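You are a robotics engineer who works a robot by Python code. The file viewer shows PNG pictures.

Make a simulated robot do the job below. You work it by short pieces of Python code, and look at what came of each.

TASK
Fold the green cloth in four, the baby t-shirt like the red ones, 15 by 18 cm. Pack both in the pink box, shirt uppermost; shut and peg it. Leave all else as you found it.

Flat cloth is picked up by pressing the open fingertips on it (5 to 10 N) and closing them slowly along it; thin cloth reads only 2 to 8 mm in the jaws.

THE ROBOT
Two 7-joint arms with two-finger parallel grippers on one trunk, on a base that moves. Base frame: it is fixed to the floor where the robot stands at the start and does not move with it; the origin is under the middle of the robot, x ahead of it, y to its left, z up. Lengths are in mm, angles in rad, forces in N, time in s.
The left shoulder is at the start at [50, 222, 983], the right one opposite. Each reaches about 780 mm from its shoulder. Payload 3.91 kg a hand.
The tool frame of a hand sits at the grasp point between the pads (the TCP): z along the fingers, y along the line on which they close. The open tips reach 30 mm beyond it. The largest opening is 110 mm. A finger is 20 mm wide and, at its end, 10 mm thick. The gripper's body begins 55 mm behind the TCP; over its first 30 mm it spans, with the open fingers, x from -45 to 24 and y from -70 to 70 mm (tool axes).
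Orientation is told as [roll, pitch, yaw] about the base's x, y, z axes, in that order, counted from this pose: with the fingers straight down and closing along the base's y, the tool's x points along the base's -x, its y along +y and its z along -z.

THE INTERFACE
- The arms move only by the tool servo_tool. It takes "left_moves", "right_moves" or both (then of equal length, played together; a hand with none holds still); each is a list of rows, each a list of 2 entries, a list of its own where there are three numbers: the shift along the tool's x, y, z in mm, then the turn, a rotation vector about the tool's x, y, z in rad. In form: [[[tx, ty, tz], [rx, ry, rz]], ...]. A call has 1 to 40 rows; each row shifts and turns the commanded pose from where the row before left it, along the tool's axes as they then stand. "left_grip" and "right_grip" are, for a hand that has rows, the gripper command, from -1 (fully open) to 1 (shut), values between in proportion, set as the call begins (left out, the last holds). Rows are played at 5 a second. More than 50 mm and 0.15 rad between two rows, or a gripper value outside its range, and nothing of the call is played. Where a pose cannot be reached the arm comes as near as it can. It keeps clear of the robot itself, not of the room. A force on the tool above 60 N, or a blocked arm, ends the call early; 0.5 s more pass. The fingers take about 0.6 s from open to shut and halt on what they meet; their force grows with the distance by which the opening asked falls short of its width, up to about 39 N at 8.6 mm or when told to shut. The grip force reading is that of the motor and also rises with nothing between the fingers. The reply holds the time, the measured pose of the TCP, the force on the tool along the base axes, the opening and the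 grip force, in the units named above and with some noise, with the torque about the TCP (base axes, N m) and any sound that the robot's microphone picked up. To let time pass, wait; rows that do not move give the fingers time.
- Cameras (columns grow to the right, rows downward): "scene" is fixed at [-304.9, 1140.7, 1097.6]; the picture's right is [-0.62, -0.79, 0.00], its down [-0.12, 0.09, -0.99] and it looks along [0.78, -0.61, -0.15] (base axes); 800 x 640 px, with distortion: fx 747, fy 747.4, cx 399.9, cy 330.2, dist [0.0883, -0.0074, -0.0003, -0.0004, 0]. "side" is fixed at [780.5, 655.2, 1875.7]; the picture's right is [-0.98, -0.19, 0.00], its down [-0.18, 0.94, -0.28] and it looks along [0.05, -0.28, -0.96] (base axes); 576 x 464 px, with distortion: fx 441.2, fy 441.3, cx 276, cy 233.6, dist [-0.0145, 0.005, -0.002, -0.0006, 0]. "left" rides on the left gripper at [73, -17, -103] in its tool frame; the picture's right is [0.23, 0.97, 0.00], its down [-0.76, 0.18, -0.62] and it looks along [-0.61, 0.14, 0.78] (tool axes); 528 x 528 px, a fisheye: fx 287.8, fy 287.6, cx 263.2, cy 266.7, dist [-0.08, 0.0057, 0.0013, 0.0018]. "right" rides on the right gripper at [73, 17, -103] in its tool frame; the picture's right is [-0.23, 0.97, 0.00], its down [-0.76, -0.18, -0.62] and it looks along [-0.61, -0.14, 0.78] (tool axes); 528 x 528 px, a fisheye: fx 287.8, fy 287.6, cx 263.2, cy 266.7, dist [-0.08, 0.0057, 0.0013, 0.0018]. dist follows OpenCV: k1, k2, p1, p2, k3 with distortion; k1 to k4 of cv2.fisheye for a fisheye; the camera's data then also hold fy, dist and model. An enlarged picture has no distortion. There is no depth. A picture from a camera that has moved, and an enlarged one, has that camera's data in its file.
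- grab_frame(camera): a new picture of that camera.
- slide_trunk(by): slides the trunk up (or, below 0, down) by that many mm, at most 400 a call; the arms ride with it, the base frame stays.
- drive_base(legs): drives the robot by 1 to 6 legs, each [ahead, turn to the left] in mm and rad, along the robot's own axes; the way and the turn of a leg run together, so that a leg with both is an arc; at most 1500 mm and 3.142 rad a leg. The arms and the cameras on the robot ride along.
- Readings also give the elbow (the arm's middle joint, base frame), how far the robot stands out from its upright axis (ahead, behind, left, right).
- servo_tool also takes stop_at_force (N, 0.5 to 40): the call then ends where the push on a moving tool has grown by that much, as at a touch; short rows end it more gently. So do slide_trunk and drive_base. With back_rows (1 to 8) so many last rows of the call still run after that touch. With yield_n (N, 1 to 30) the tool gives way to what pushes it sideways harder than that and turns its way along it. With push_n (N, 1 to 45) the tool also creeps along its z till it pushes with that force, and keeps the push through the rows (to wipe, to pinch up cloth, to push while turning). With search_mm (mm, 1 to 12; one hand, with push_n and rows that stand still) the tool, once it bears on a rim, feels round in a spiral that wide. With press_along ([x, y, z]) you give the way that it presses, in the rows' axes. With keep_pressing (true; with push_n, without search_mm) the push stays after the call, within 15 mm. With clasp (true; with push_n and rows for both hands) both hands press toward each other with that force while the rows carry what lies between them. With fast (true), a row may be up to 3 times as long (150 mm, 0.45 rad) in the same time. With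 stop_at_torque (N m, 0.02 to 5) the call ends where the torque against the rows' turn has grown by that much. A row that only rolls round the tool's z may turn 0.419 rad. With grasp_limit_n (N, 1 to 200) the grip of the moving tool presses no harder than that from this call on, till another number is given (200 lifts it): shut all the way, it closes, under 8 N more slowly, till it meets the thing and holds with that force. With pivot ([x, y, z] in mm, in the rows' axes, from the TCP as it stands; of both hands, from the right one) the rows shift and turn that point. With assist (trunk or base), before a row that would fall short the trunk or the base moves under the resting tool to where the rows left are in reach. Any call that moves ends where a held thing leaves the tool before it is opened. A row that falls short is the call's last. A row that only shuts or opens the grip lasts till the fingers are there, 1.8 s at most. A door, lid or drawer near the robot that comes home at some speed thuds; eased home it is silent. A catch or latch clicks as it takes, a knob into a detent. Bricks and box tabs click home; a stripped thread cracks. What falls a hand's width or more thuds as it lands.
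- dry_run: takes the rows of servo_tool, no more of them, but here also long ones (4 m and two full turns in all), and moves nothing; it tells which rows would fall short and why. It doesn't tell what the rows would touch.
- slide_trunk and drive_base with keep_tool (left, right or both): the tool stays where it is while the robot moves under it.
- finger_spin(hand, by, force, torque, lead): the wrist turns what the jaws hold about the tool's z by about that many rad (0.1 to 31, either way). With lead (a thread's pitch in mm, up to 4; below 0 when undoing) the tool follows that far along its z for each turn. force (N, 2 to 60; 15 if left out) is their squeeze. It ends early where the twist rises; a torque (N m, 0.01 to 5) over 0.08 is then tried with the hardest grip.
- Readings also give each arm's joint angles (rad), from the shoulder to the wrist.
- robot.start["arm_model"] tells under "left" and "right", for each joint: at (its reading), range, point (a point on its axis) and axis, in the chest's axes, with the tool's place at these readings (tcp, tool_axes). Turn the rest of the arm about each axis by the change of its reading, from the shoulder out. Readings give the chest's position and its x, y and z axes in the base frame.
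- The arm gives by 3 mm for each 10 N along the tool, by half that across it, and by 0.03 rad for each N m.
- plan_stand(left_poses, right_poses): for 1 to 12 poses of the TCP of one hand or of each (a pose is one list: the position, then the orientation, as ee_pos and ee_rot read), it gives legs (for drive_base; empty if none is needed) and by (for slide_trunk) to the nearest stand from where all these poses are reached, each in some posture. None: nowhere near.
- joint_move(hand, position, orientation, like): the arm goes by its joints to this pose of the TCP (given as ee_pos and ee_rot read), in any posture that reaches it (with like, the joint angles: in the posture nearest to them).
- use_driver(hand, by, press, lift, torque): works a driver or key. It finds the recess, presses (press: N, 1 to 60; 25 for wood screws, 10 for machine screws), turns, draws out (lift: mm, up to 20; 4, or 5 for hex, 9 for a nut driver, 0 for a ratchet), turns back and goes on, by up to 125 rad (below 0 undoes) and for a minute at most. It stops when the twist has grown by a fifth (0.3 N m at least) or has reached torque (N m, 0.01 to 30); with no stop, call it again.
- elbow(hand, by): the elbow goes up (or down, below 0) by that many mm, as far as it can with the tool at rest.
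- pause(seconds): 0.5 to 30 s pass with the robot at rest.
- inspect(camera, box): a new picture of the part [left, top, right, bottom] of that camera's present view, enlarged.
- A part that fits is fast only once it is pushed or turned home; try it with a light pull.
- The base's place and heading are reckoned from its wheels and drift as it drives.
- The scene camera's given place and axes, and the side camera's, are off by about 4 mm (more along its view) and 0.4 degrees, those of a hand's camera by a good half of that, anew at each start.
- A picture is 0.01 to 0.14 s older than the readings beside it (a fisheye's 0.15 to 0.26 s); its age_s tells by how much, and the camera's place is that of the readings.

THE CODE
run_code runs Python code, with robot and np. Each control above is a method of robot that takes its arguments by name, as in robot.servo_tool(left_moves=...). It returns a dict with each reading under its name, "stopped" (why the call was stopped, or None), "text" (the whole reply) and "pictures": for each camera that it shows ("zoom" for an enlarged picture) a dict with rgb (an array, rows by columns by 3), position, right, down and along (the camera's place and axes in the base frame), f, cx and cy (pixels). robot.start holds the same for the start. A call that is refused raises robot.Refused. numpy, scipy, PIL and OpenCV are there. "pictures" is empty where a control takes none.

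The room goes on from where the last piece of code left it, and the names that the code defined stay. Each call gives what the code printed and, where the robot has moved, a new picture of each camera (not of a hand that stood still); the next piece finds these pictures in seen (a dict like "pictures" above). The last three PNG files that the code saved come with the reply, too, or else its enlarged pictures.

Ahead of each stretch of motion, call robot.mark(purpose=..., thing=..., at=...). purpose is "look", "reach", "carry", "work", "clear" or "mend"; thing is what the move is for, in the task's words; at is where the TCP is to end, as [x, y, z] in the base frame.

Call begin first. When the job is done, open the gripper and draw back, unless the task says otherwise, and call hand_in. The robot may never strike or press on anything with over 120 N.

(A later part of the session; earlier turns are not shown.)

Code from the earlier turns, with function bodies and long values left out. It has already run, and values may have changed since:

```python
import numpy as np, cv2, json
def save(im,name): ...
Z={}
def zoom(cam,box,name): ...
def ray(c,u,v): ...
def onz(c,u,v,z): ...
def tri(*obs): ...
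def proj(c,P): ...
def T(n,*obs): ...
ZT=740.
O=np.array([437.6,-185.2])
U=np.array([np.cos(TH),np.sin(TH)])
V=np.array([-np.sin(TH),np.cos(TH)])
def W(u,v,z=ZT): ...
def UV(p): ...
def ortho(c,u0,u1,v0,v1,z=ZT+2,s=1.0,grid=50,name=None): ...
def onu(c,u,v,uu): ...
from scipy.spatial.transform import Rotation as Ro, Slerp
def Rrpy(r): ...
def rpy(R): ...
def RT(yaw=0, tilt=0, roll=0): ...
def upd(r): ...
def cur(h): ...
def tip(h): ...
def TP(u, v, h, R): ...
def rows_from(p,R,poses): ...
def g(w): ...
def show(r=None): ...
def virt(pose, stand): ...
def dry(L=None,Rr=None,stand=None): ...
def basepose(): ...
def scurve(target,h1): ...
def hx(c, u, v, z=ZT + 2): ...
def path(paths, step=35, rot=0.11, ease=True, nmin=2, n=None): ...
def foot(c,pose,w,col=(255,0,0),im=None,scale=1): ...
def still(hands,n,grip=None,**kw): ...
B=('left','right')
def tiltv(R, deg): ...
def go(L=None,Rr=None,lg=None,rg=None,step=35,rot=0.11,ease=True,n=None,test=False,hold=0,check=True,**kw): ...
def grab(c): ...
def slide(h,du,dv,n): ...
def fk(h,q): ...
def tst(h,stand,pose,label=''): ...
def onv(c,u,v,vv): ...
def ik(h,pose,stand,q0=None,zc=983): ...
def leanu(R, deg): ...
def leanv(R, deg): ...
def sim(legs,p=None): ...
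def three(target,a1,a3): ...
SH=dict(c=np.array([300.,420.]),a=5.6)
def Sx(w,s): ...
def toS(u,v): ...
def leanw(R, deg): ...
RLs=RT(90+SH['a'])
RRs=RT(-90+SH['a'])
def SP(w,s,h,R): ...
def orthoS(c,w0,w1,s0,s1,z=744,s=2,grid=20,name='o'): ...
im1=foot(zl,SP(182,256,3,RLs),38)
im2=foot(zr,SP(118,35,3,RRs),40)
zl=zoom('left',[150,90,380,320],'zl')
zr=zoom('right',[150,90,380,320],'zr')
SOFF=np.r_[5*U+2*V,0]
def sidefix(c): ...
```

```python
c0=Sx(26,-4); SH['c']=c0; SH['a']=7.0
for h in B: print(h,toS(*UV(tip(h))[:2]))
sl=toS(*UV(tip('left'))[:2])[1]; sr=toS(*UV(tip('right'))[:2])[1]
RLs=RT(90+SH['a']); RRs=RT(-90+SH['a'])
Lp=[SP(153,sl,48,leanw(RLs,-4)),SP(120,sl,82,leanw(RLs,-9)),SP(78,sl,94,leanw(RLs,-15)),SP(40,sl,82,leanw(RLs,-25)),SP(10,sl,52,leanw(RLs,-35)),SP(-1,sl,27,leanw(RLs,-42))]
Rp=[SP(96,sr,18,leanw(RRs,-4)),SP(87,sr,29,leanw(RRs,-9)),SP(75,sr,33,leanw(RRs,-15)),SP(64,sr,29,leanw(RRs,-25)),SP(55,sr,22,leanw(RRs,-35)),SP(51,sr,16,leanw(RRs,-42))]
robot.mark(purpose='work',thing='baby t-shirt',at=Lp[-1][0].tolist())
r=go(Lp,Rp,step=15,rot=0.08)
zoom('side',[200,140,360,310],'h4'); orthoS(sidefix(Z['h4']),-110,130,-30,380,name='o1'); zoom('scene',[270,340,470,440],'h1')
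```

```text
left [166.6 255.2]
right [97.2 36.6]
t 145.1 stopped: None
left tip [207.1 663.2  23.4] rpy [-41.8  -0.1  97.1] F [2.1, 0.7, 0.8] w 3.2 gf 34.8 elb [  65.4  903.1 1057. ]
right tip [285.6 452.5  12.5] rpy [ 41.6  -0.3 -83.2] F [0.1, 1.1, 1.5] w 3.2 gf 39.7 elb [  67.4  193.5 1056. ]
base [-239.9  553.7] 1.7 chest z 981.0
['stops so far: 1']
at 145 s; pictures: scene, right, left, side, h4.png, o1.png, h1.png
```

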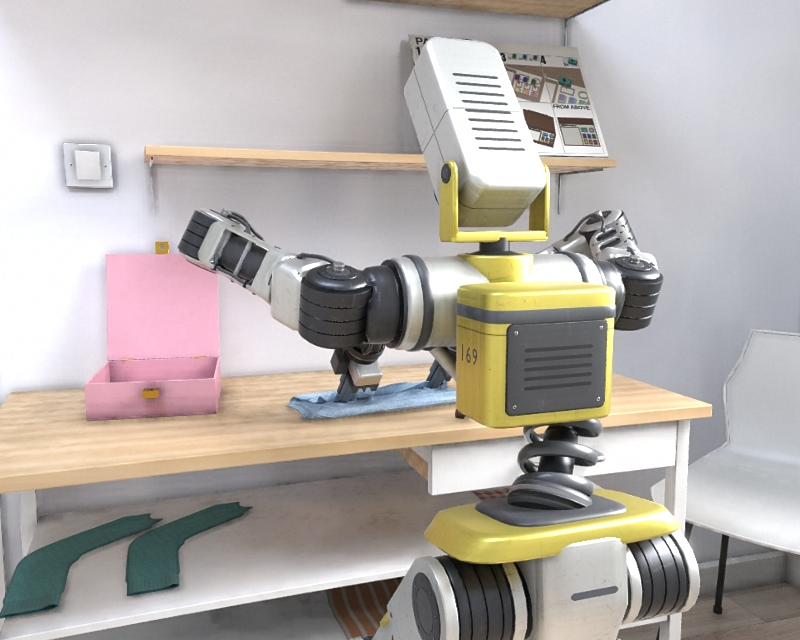

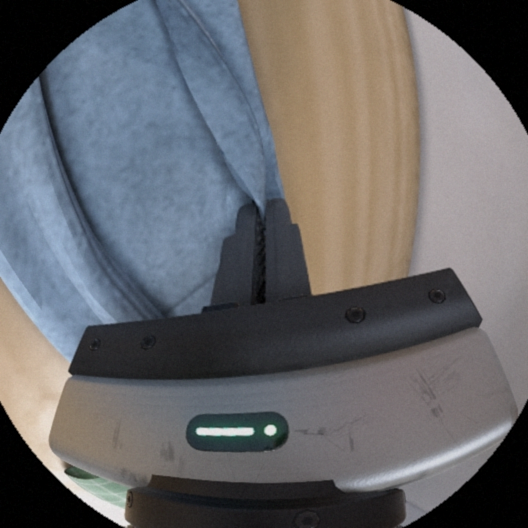

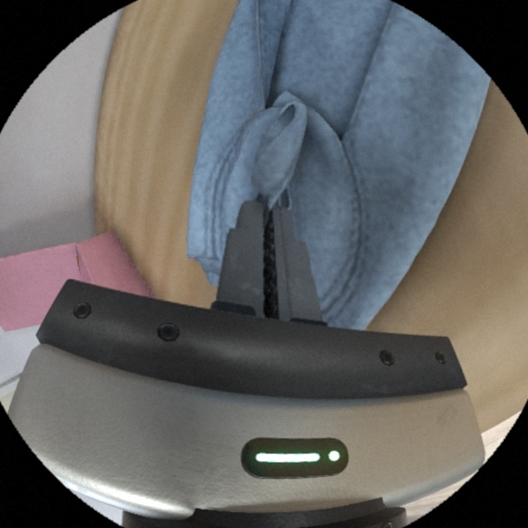

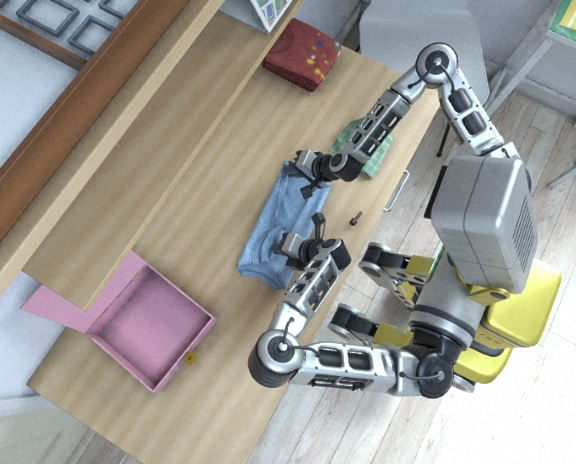

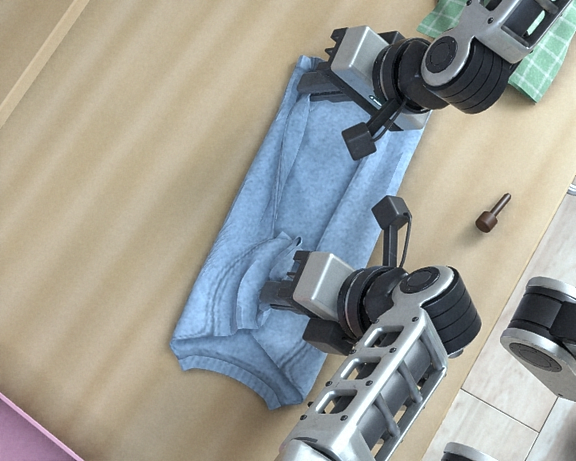

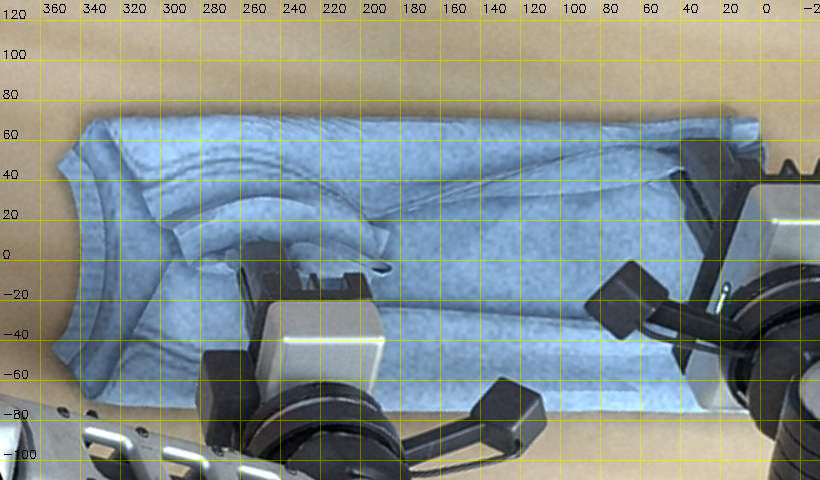

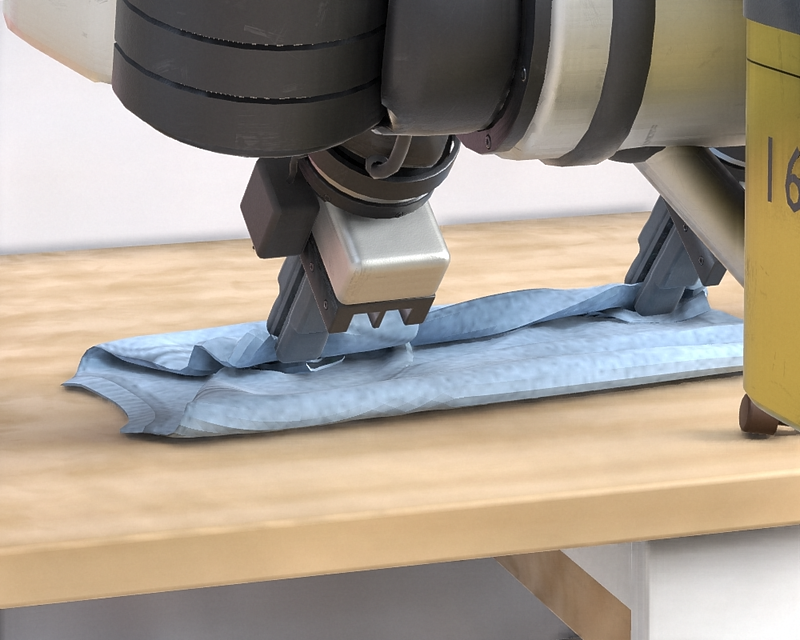

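```python
robot.mark(purpose='clear',thing='baby t-shirt',at=SP(-40,255,120,RLs)[0].tolist())
r=go([SP(-2,sl,25,leanw(RLs,-42))],[SP(50,sr,15,leanw(RRs,-42))],lg=g(15),rg=g(15),n=2)
Lp=[SP(-32,sl,50,leanw(RLs,-40)),SP(-50,sl+15,130,leanw(RLs,-8))]
Rp=[SP(20,sr,38,leanw(RRs,-40)),SP(-5,sr-15,120,leanw(RRs,-5))]
r=go(Lp,Rp,step=22,rot=0.12)
zoom('side',[200,140,360,310],'h4'); orthoS(sidefix(Z['h4']),-110,130,-30,380,name='o1'); zoom('scene',[270,340,470,440],'h1')
```

```text
t 145.9 stopped: None
left tip [205.7 663.7  24.7] rpy [-41.7  -0.1  97.2] F [2.0, -0.4, -0.4] w 15.1 gf 0.1 elb [  65.1  904.  1057. ]
right tip [284.6 453.4  15.9] rpy [ 42.2  -0.3 -82.9] F [0.7, -1.3, 4.2] w 14.8 gf 0.2 elb [  66.4  193.1 1057. ]
base [-239.8  553.6] 1.7 chest z 981.0
['stops so far: 1']
t 148.1 stopped: None
left tip [156.7 673.2 130.6] rpy [-8.   0.  96.9] F [-0.4, -0.5, -2.0] w 15.1 gf 0.0 elb [  26.2  940.4 1100. ]
right tip [231.7 431.1 118.7] rpy [  4.7   0.3 -82.8] F [-1.2, -0.6, 0.8] w 15.1 gf 0.1 elb [  45.5  195.5 1109. ]
base [-239.9  553.7] 1.7 chest z 980.9
['stops so far: 1']
at 148 s; pictures: scene, right, left, side, h4.png, o1.png, h1.png
```

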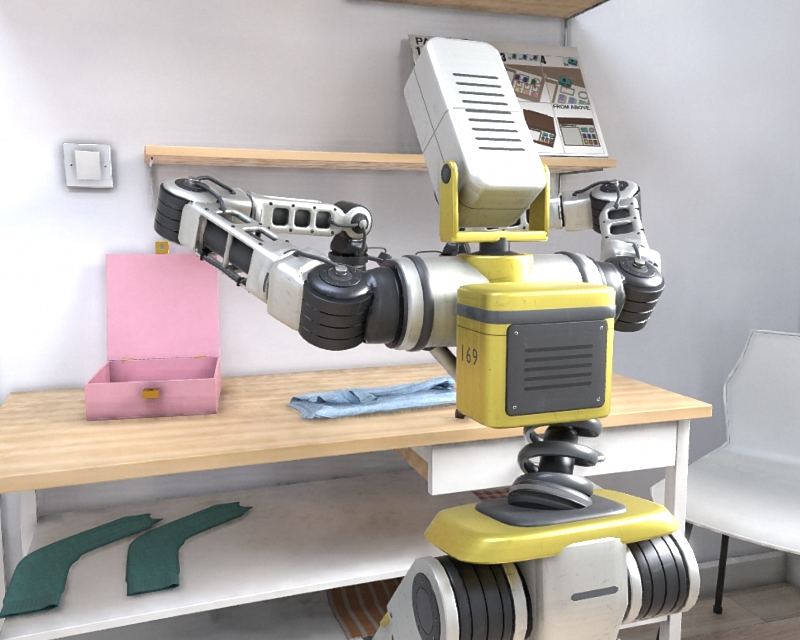

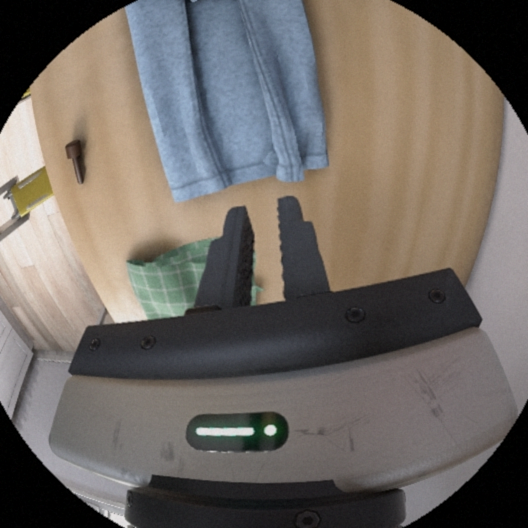

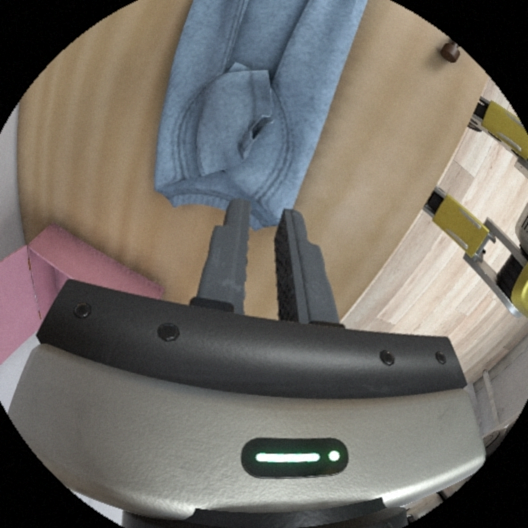

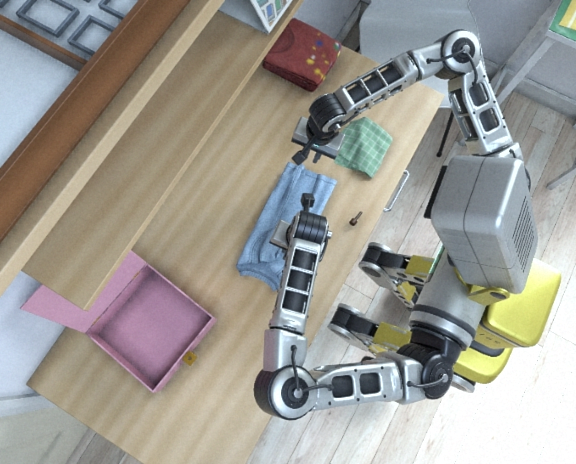

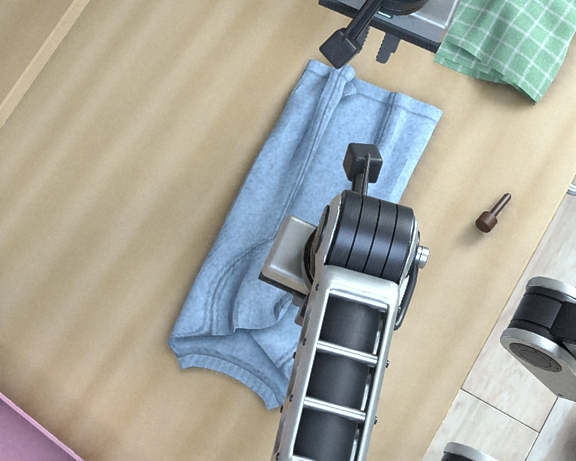

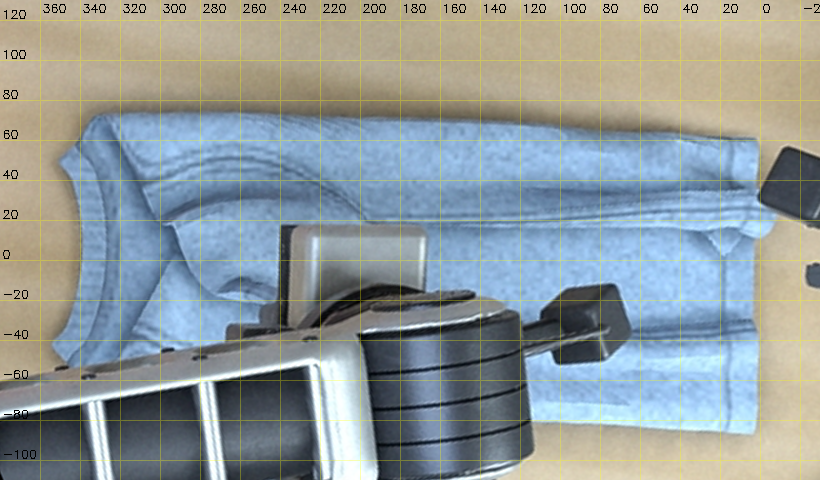

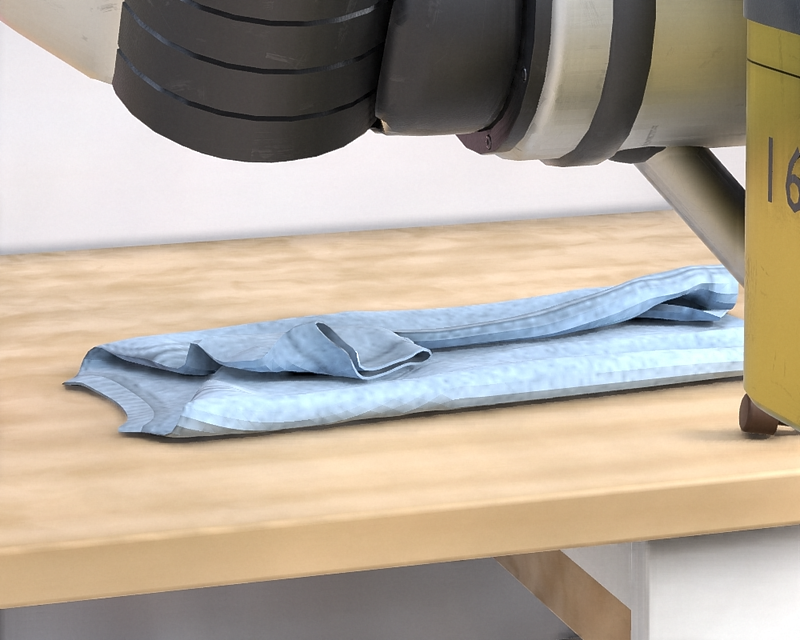

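```python
zoom('right',[150,50,350,220],'zr'); zoom('left',[140,20,340,240],'zl'); zoom('side',[270,150,345,215],'h4')
```

```text
at 148 s; pictures: zr.png, zl.png, h4.png
```

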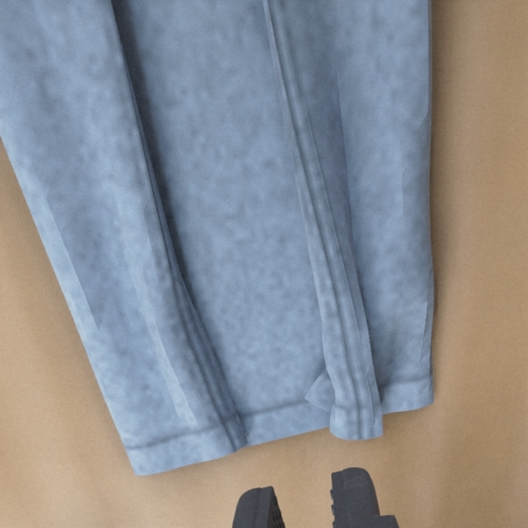

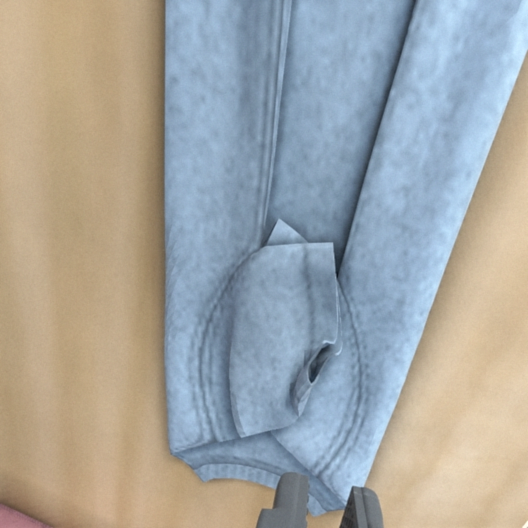

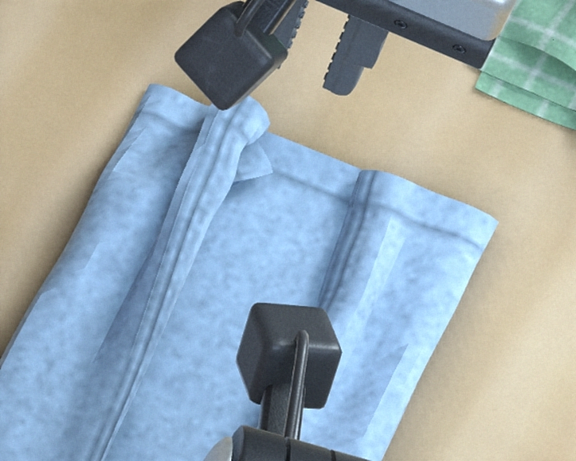

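```python
SH['c']=Sx(-12.5,2); SH['a']=4.7; print(SH)
def leans(R,deg): # hand top leans to +s
    a=np.radians(SH['a']); ax=np.cos(a)*U+np.sin(a)*V
    return Ro.from_rotvec(-np.radians(deg)*np.r_[ax,0]).as_matrix()@R
Rh=RT(SH['a'])
robot.mark(purpose='reach',thing='baby t-shirt',at=SP(-1,28,2,Rh)[0].tolist())
r=go([SP(-15,150,115,RT(50)),SP(-2,40,70,RT(12)),SP(-1,28,34,Rh)],[TP(200,300,140,RT(-45)),TP(165,215,150,RT(-12)),TP(150,190,150,RT(-3))],lg=g(38),step=35,rot=0.125)
zl=zoom('left',[150,90,380,320],'zl'); save(foot(zl,SP(-1,28,3,Rh),38),'o.png')
orthoS(grab('left'),-110,110,-30,220,s=3,grid=10,name='o1')
```

```text
{'c': array([226.6, 411. ]), 'a': 4.7}
t 151.9 stopped: None
left tip [223.5 438.6  33.6] rpy [ 0.1 -0.4  4.5] F [1.5, 0.0, 0.8] w 38.0 gf 0.1 elb [  89.6  693.6 1011. ]
right tip [148.8 189.6 150.1] rpy [ 0.1 -0.4 -3.1] F [0.1, 0.1, -0.5] w 15.1 gf 0.0 elb [ -97.5   54.6 1036. ]
base [-239.9  553.7] 1.7 chest z 981.7
['stops so far: 1']
at 152 s; pictures: scene, right, left, side, zl.png, o.png, o1.png
```

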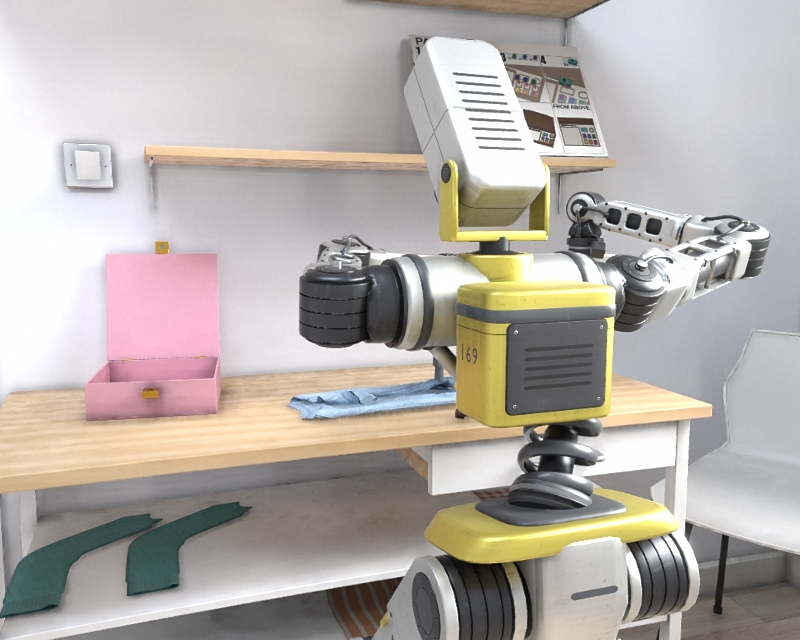

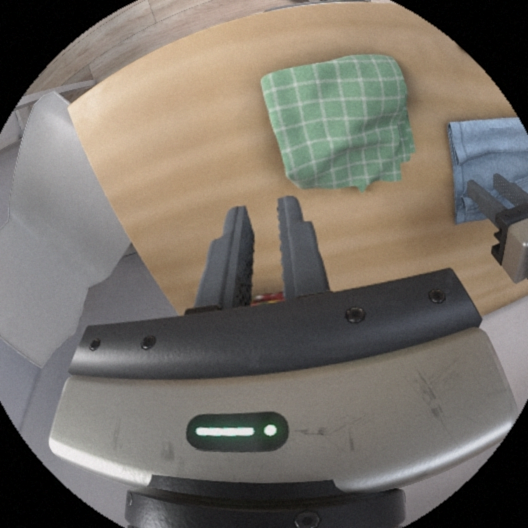

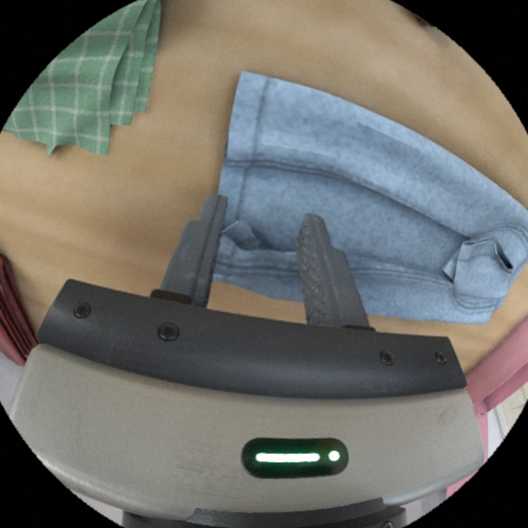

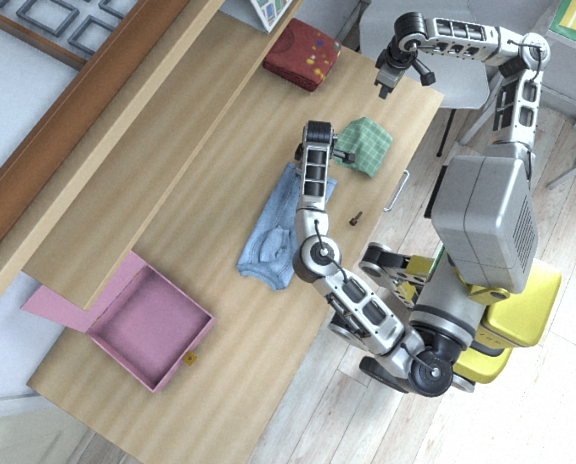

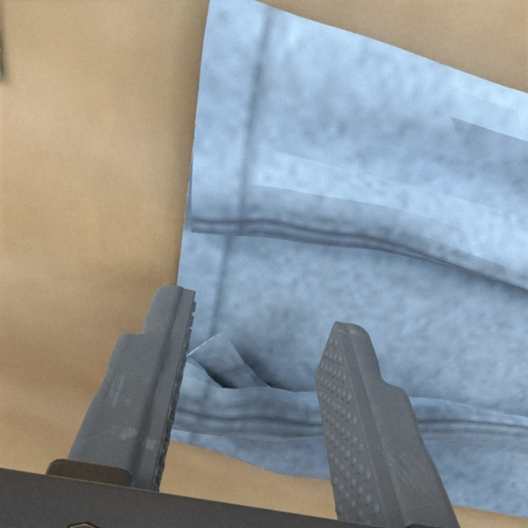

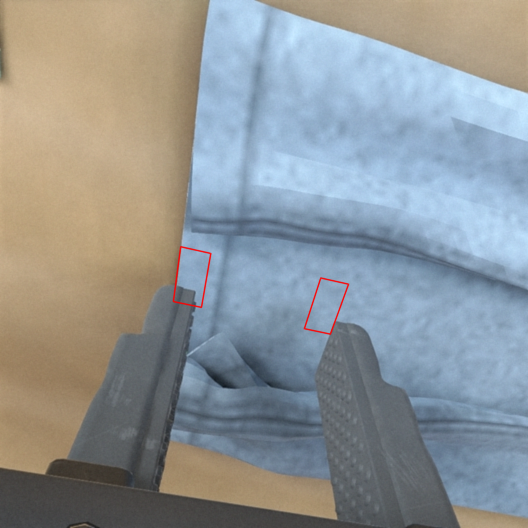

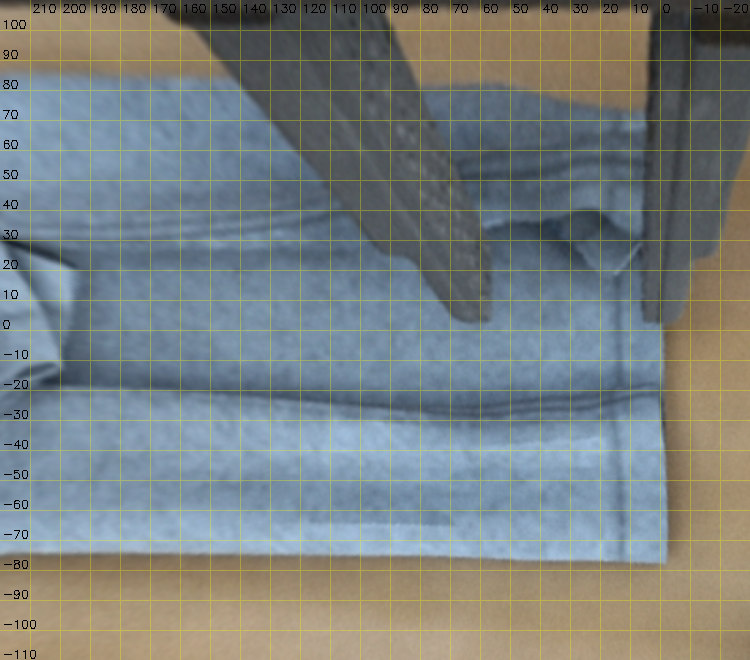

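```python
r=go([SP(-1,29,6,Rh)],None,step=14)
r=still(['left'],5,push_n=8)
robot.mark(purpose='work',thing='baby t-shirt',at=SP(-1,29,2,Rh)[0].tolist())
r=still(['left'],2,grip=1,push_n=8)
zl=zoom('left',[130,70,400,330],'zl'); zoom('right',[400,90,528,260],'zr'); zoom('side',[200,140,360,310],'h4'); 
```

```text
t 152.9 stopped: None
left tip [222.7 439.7   6. ] rpy [-0.2  0.3  4.6] F [1.5, 0.7, 0.9] w 38.0 gf 0.0 elb [ 91.1 695.2 996. ]
right tip [148.9 189.7 149.9] rpy [ 0.  -0.3 -3.3] F [0.1, 0.2, -0.6] w 15.1 gf 0.0 elb [ -96.6   54.9 1036. ]
base [-239.9  553.7] 1.7 chest z 981.6
['stops so far: 1']
t 154.1 stopped: None
left tip [223.2 439.8   2.6] rpy [-0.3  0.2  4.6] F [0.3, 1.9, 7.7] w 38.3 gf 0.1 elb [ 91.1 695.2 994. ]
right tip [148.6 189.9 150. ] rpy [ 0.  -0.4 -3.3] F [0.5, -0.3, -0.7] w 15.1 gf 0.1 elb [ -96.6   54.9 1036. ]
base [-239.9  553.7] 1.7 chest z 981.7
['stops so far: 1']
t 155.9 stopped: None
left tip [223.  439.2   2.6] rpy [-0.4  0.2  4.6] F [2.2, 0.1, 8.0] w 3.2 gf 31.4 elb [ 91.1 695.2 993. ]
right tip [148.7 189.9 150.2] rpy [ 0.  -0.4 -3.3] F [0.9, 0.1, -0.6] w 15.1 gf 0.2 elb [ -96.6   54.9 1036. ]
base [-239.9  553.7] 1.7 chest z 981.7
['stops so far: 1']
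at 156 s; pictures: scene, left, side, zl.png, zr.png, h4.png
```

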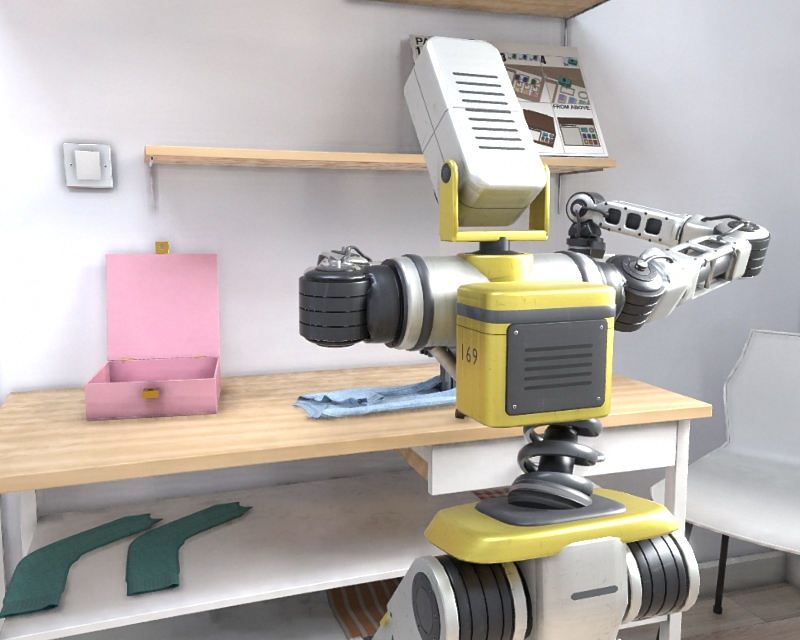

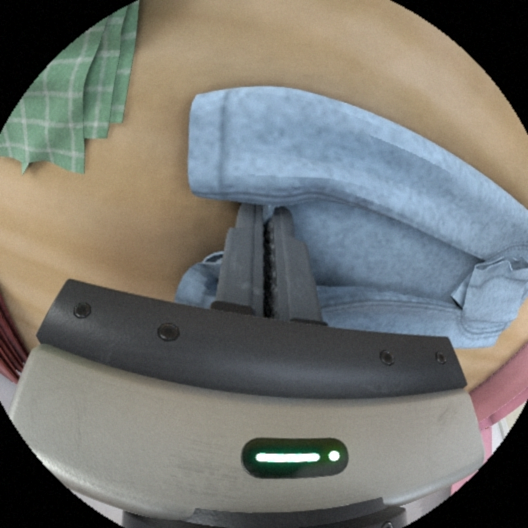

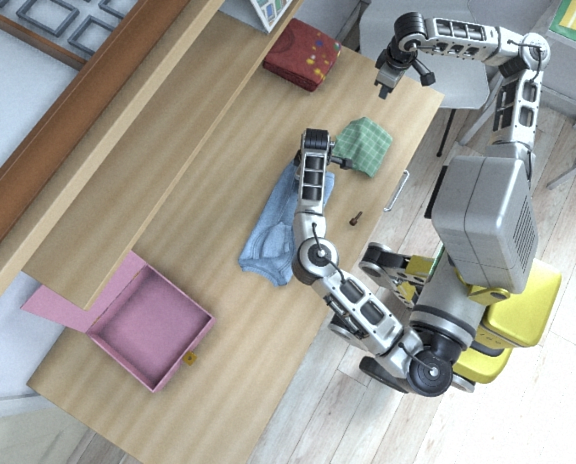

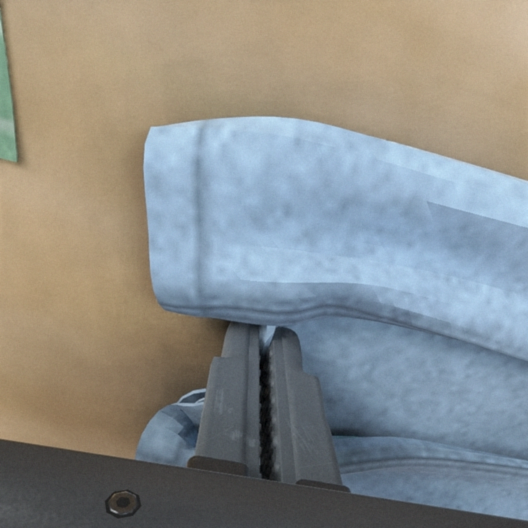

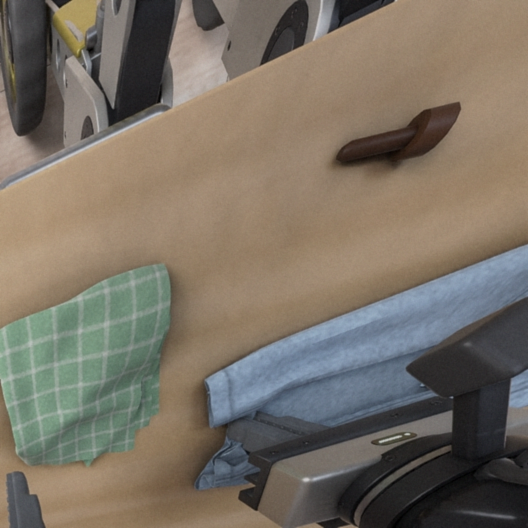

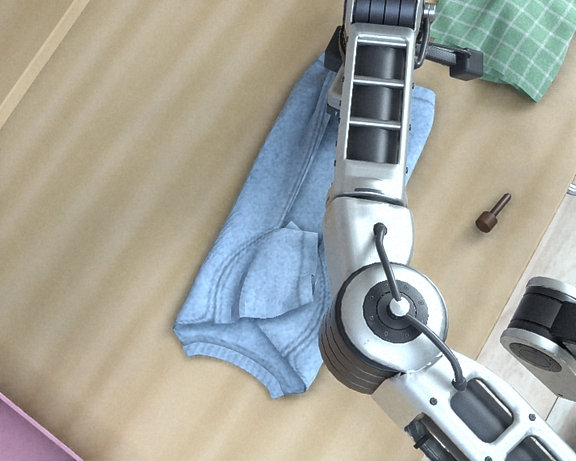

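```python
hs=sidefix(Z['h4'])
for n,px in[('col far',(187,356)),('col near',(273,398)),('sh far',(173,327)),('sh near',(303,392))]: print(n,toS(*UV(onz(hs,*px,744))[:2]))
SH['c']=Sx(0,-15)
print(toS(*UV(tip('left'))[:2]))
Lp=[SP(0,54,42,leans(Rh,-4)),SP(0,86,90,leans(Rh,0)),SP(0,132,117,leans(Rh,8)),SP(0,180,122,leans(Rh,18))]
robot.mark(purpose='work',thing='baby t-shirt',at=SP(0,287,36,leans(Rh,42))[0].tolist())
r=go(Lp,None,step=17,rot=0.08)
zoom('side',[200,140,360,310],'h4'); zoom('scene',[270,320,470,440],'h1'); zoom('left',[100,60,440,330],'zl')
```

```text
col far [ 48.4 337.9]
col near [-43.8 339.4]
sh far [ 73.5 318.1]
sh near [-67.3 321.9]
[-1.3 43.4]
t 159.5 stopped: None
left tip [213.  575.9 119.1] rpy [-17.7   0.    5. ] F [0.2, -1.2, -0.5] w 3.2 gf 31.0 elb [  75.3  895.9 1029. ]
right tip [148.8 190.1 150.1] rpy [ 0.1 -0.3 -3.3] F [0.5, -0.2, -1.2] w 15.1 gf 0.0 elb [ -96.6   54.9 1036. ]
base [-239.9  553.7] 1.7 chest z 981.6
['stops so far: 1']
at 160 s; pictures: scene, left, side, h4.png, h1.png, zl.png
```

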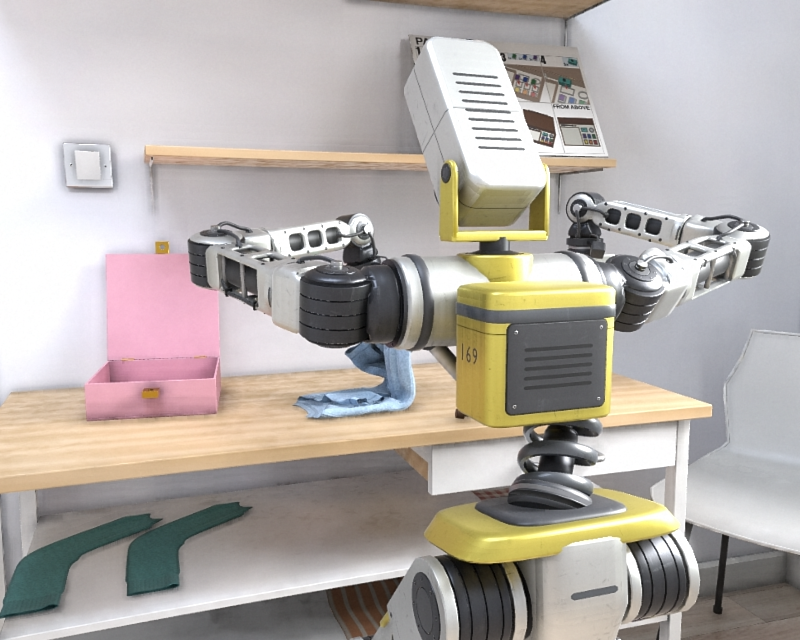

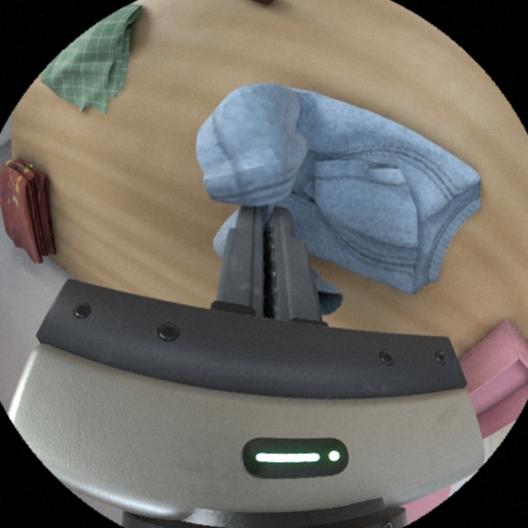

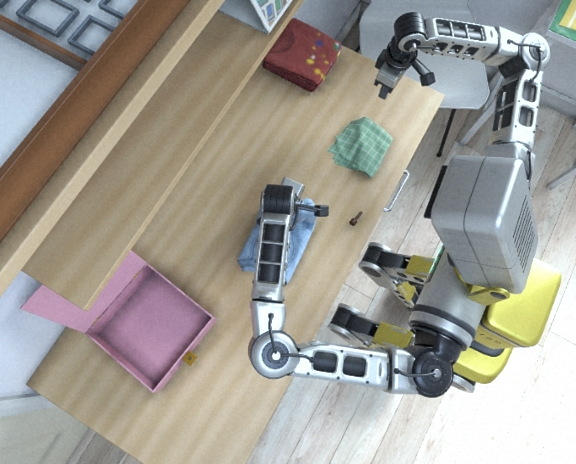

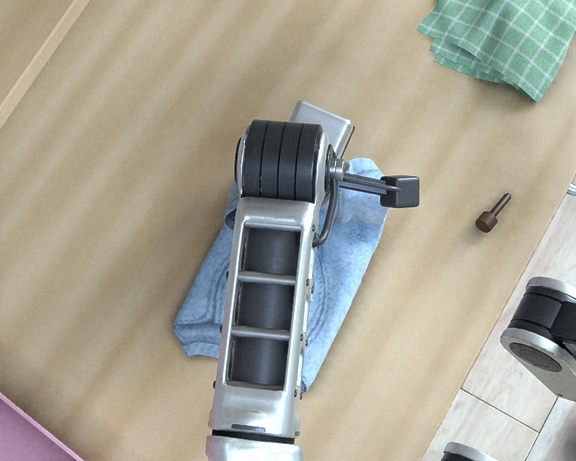

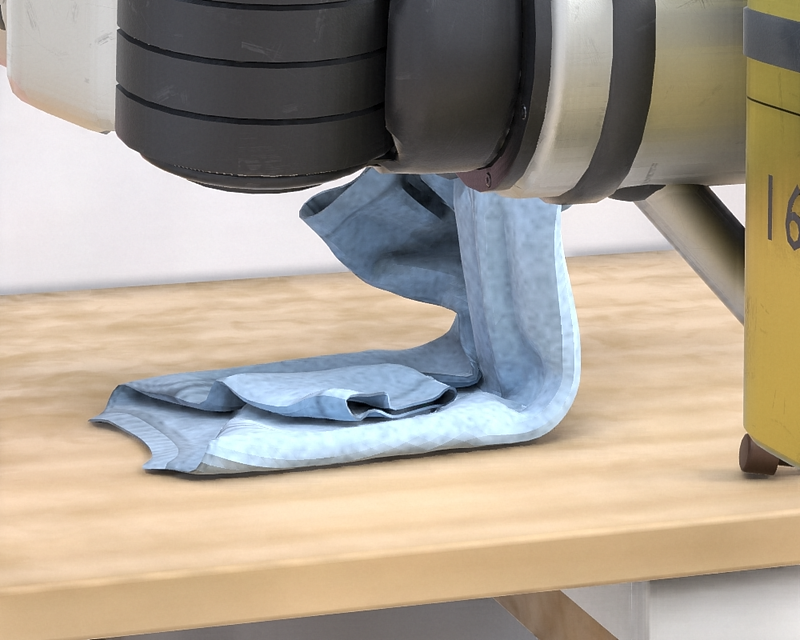

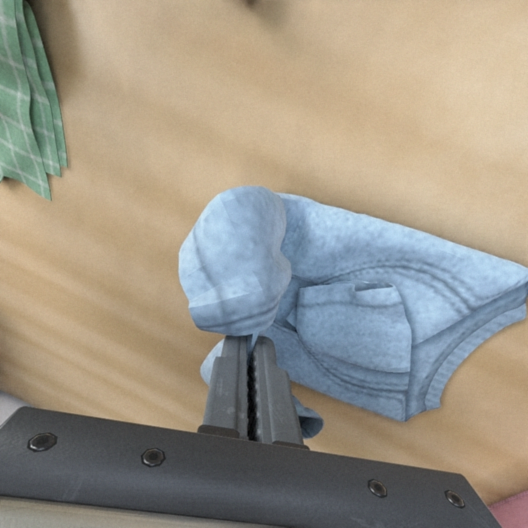

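```python
def tS(*obs):
    p,e=tri(*obs); q=UV(p); return np.r_[toS(q[0],q[1]),q[2]-ZT],e
def scfix(c):
    d=dict(c); d['position']=np.array(c['position'])+SOFF; return d
zl=zoom('left',[190,150,380,340],'zl2')
print('tip',tS((scfix(Z['h1']),301,215),(Z['zl'],324,426)))
print('tip side',tS((scfix(Z['h1']),301,215),(sidefix(Z['h4']),226,224)))
zoom('right',[380,60,528,280],'zr'); zoom('side',[245,195,330,265],'h5')
```

```text
tip (array([ 48.7, 245.3,  95.6]), [0.1, 0.1])
tip side (array([ 57.1, 241.8,  93.9]), [0.5, 0.5])
at 160 s; pictures: zl2.png, zr.png, h5.png
```

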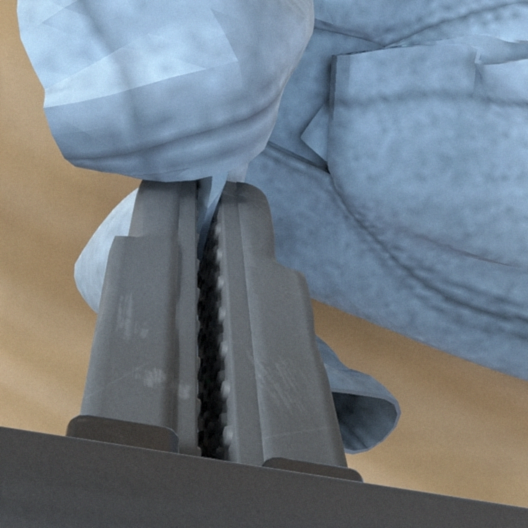

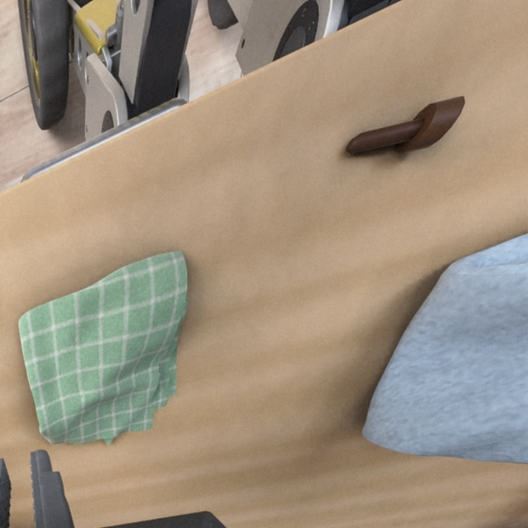

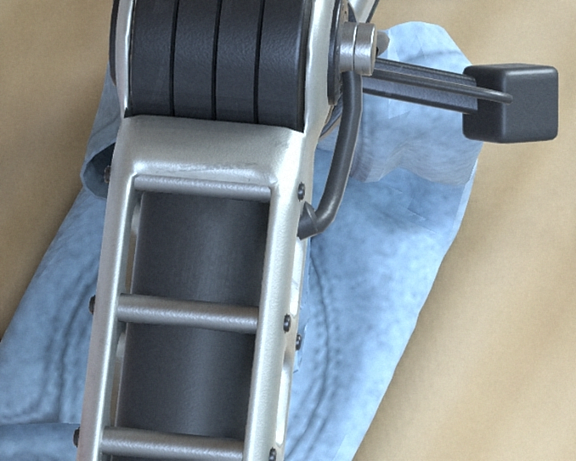

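```python
Lp=[SP(-12,228,110,leans(Rh,30)),SP(-20,264,84,leans(Rh,40))]
r=go(Lp,None,step=15,rot=0.08)
zoom('side',[200,170,350,310],'h4'); zoom('scene',[270,320,470,440],'h1'); zoom('left',[130,90,420,360],'zl')
```

```text
t 162.6 stopped: None
left tip [186.2 657.5  83.5] rpy [-40.    0.3   4.6] F [0.9, -1.9, 1.1] w 3.2 gf 31.4 elb [ -13.3 1015.6  965. ]
right tip [148.9 189.8 149.9] rpy [ 0.1 -0.3 -3.3] F [0.2, -1.6, -0.3] w 15.1 gf 0.0 elb [ -96.6   54.9 1036. ]
base [-239.8  553.6] 1.7 chest z 981.8
['stops so far: 1']
at 163 s; pictures: scene, left, side, h4.png, h1.png, zl.png
```

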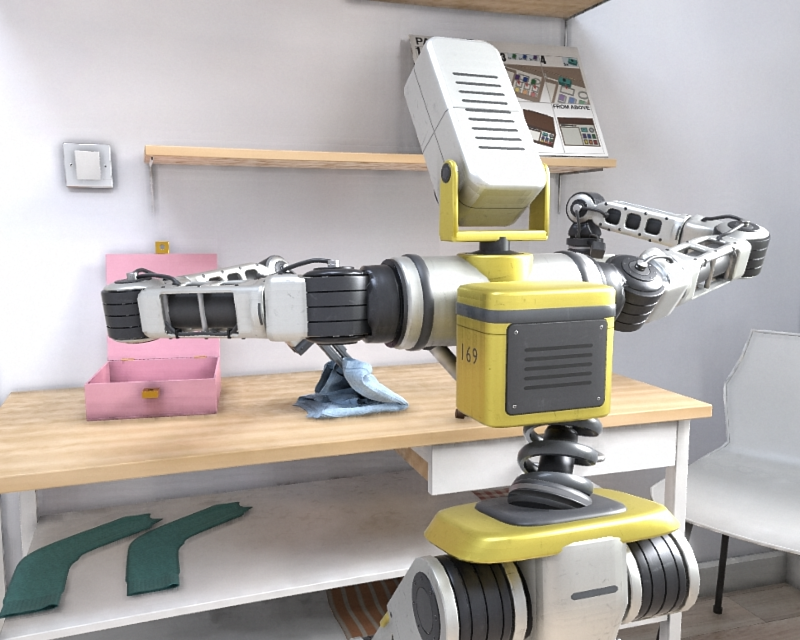

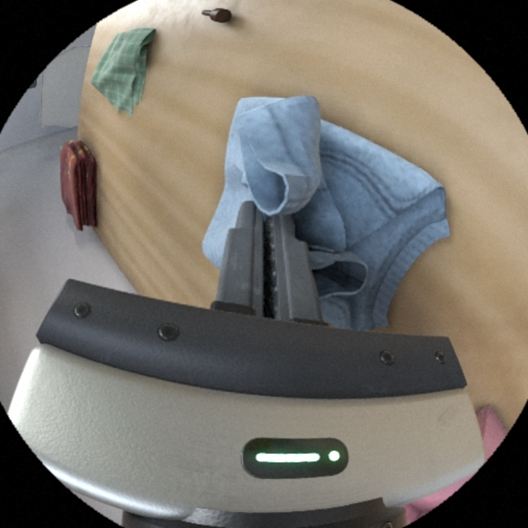

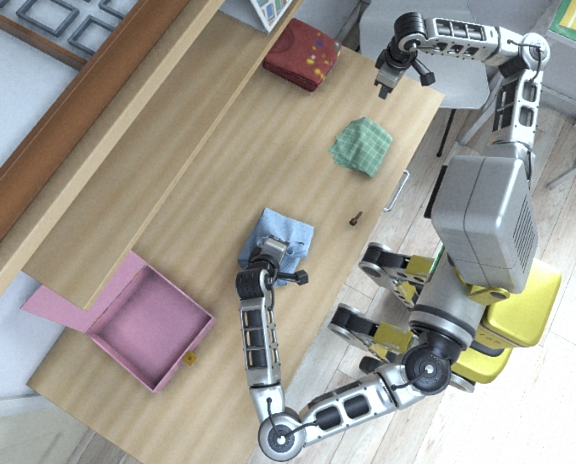

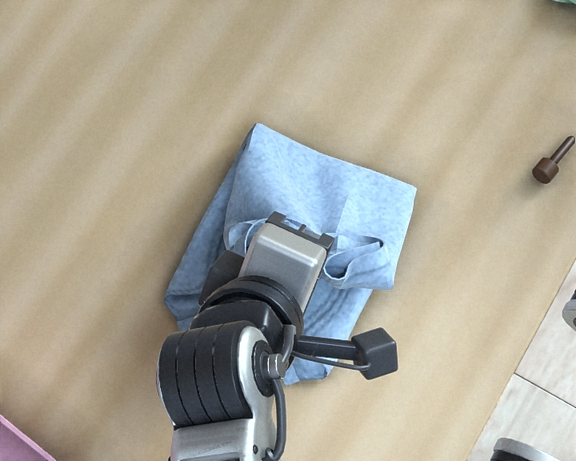

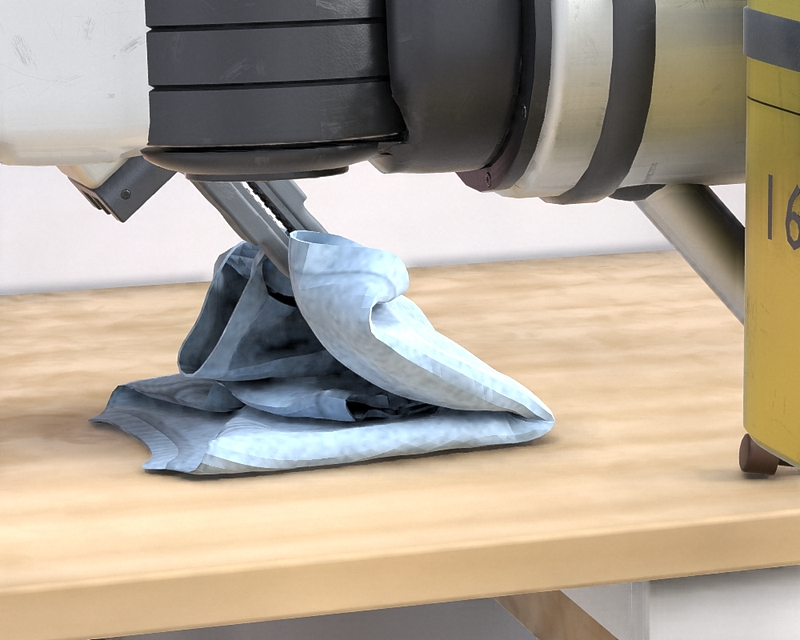

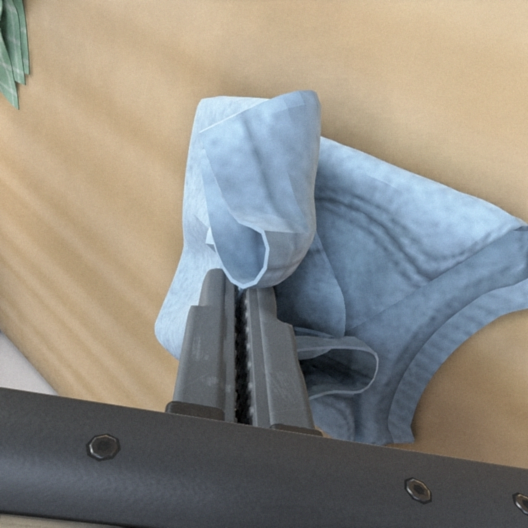

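```python
hs=sidefix(Z['h4'])
for n,px,z in[('fold far',(255,124),752),('fold near',(416,187),752),('col near',(285,384),744),('sh far',(165,301),748),('sh near',(328,375),746)]: print(n,toS(*UV(onz(hs,*px,z))[:2]))
Lp=[SP(-12,277,60,leans(Rh,44)),SP(2,284,42,leans(Rh,46)),SP(2,286,34,leans(Rh,46))]
r=go(Lp,None,step=12,rot=0.08)
zoom('side',[200,170,350,310],'h4'); zoom('scene',[270,320,470,440],'h1'); zoom('left',[130,90,420,360],'zl')
```

```text
fold far [ 71.  171.8]
fold near [-70.5 164.9]
col near [-42.7 354.4]
sh far [ 71.8 335.7]
sh near [-70.3 333.9]
t 164.3 stopped: None
left tip [207.3 681.6  34.2] rpy [-45.8  -0.3   4.6] F [1.0, -1.9, -0.1] w 3.2 gf 31.0 elb [ -28.5 1023.1  936. ]
right tip [148.9 189.8 149.9] rpy [ 0.1 -0.3 -3.3] F [-0.1, -1.7, -0.1] w 15.1 gf 0.1 elb [ -96.6   54.9 1036. ]
base [-239.8  553.6] 1.7 chest z 981.8
['stops so far: 1']
at 164 s; pictures: scene, left, side, h4.png, h1.png, zl.png
```

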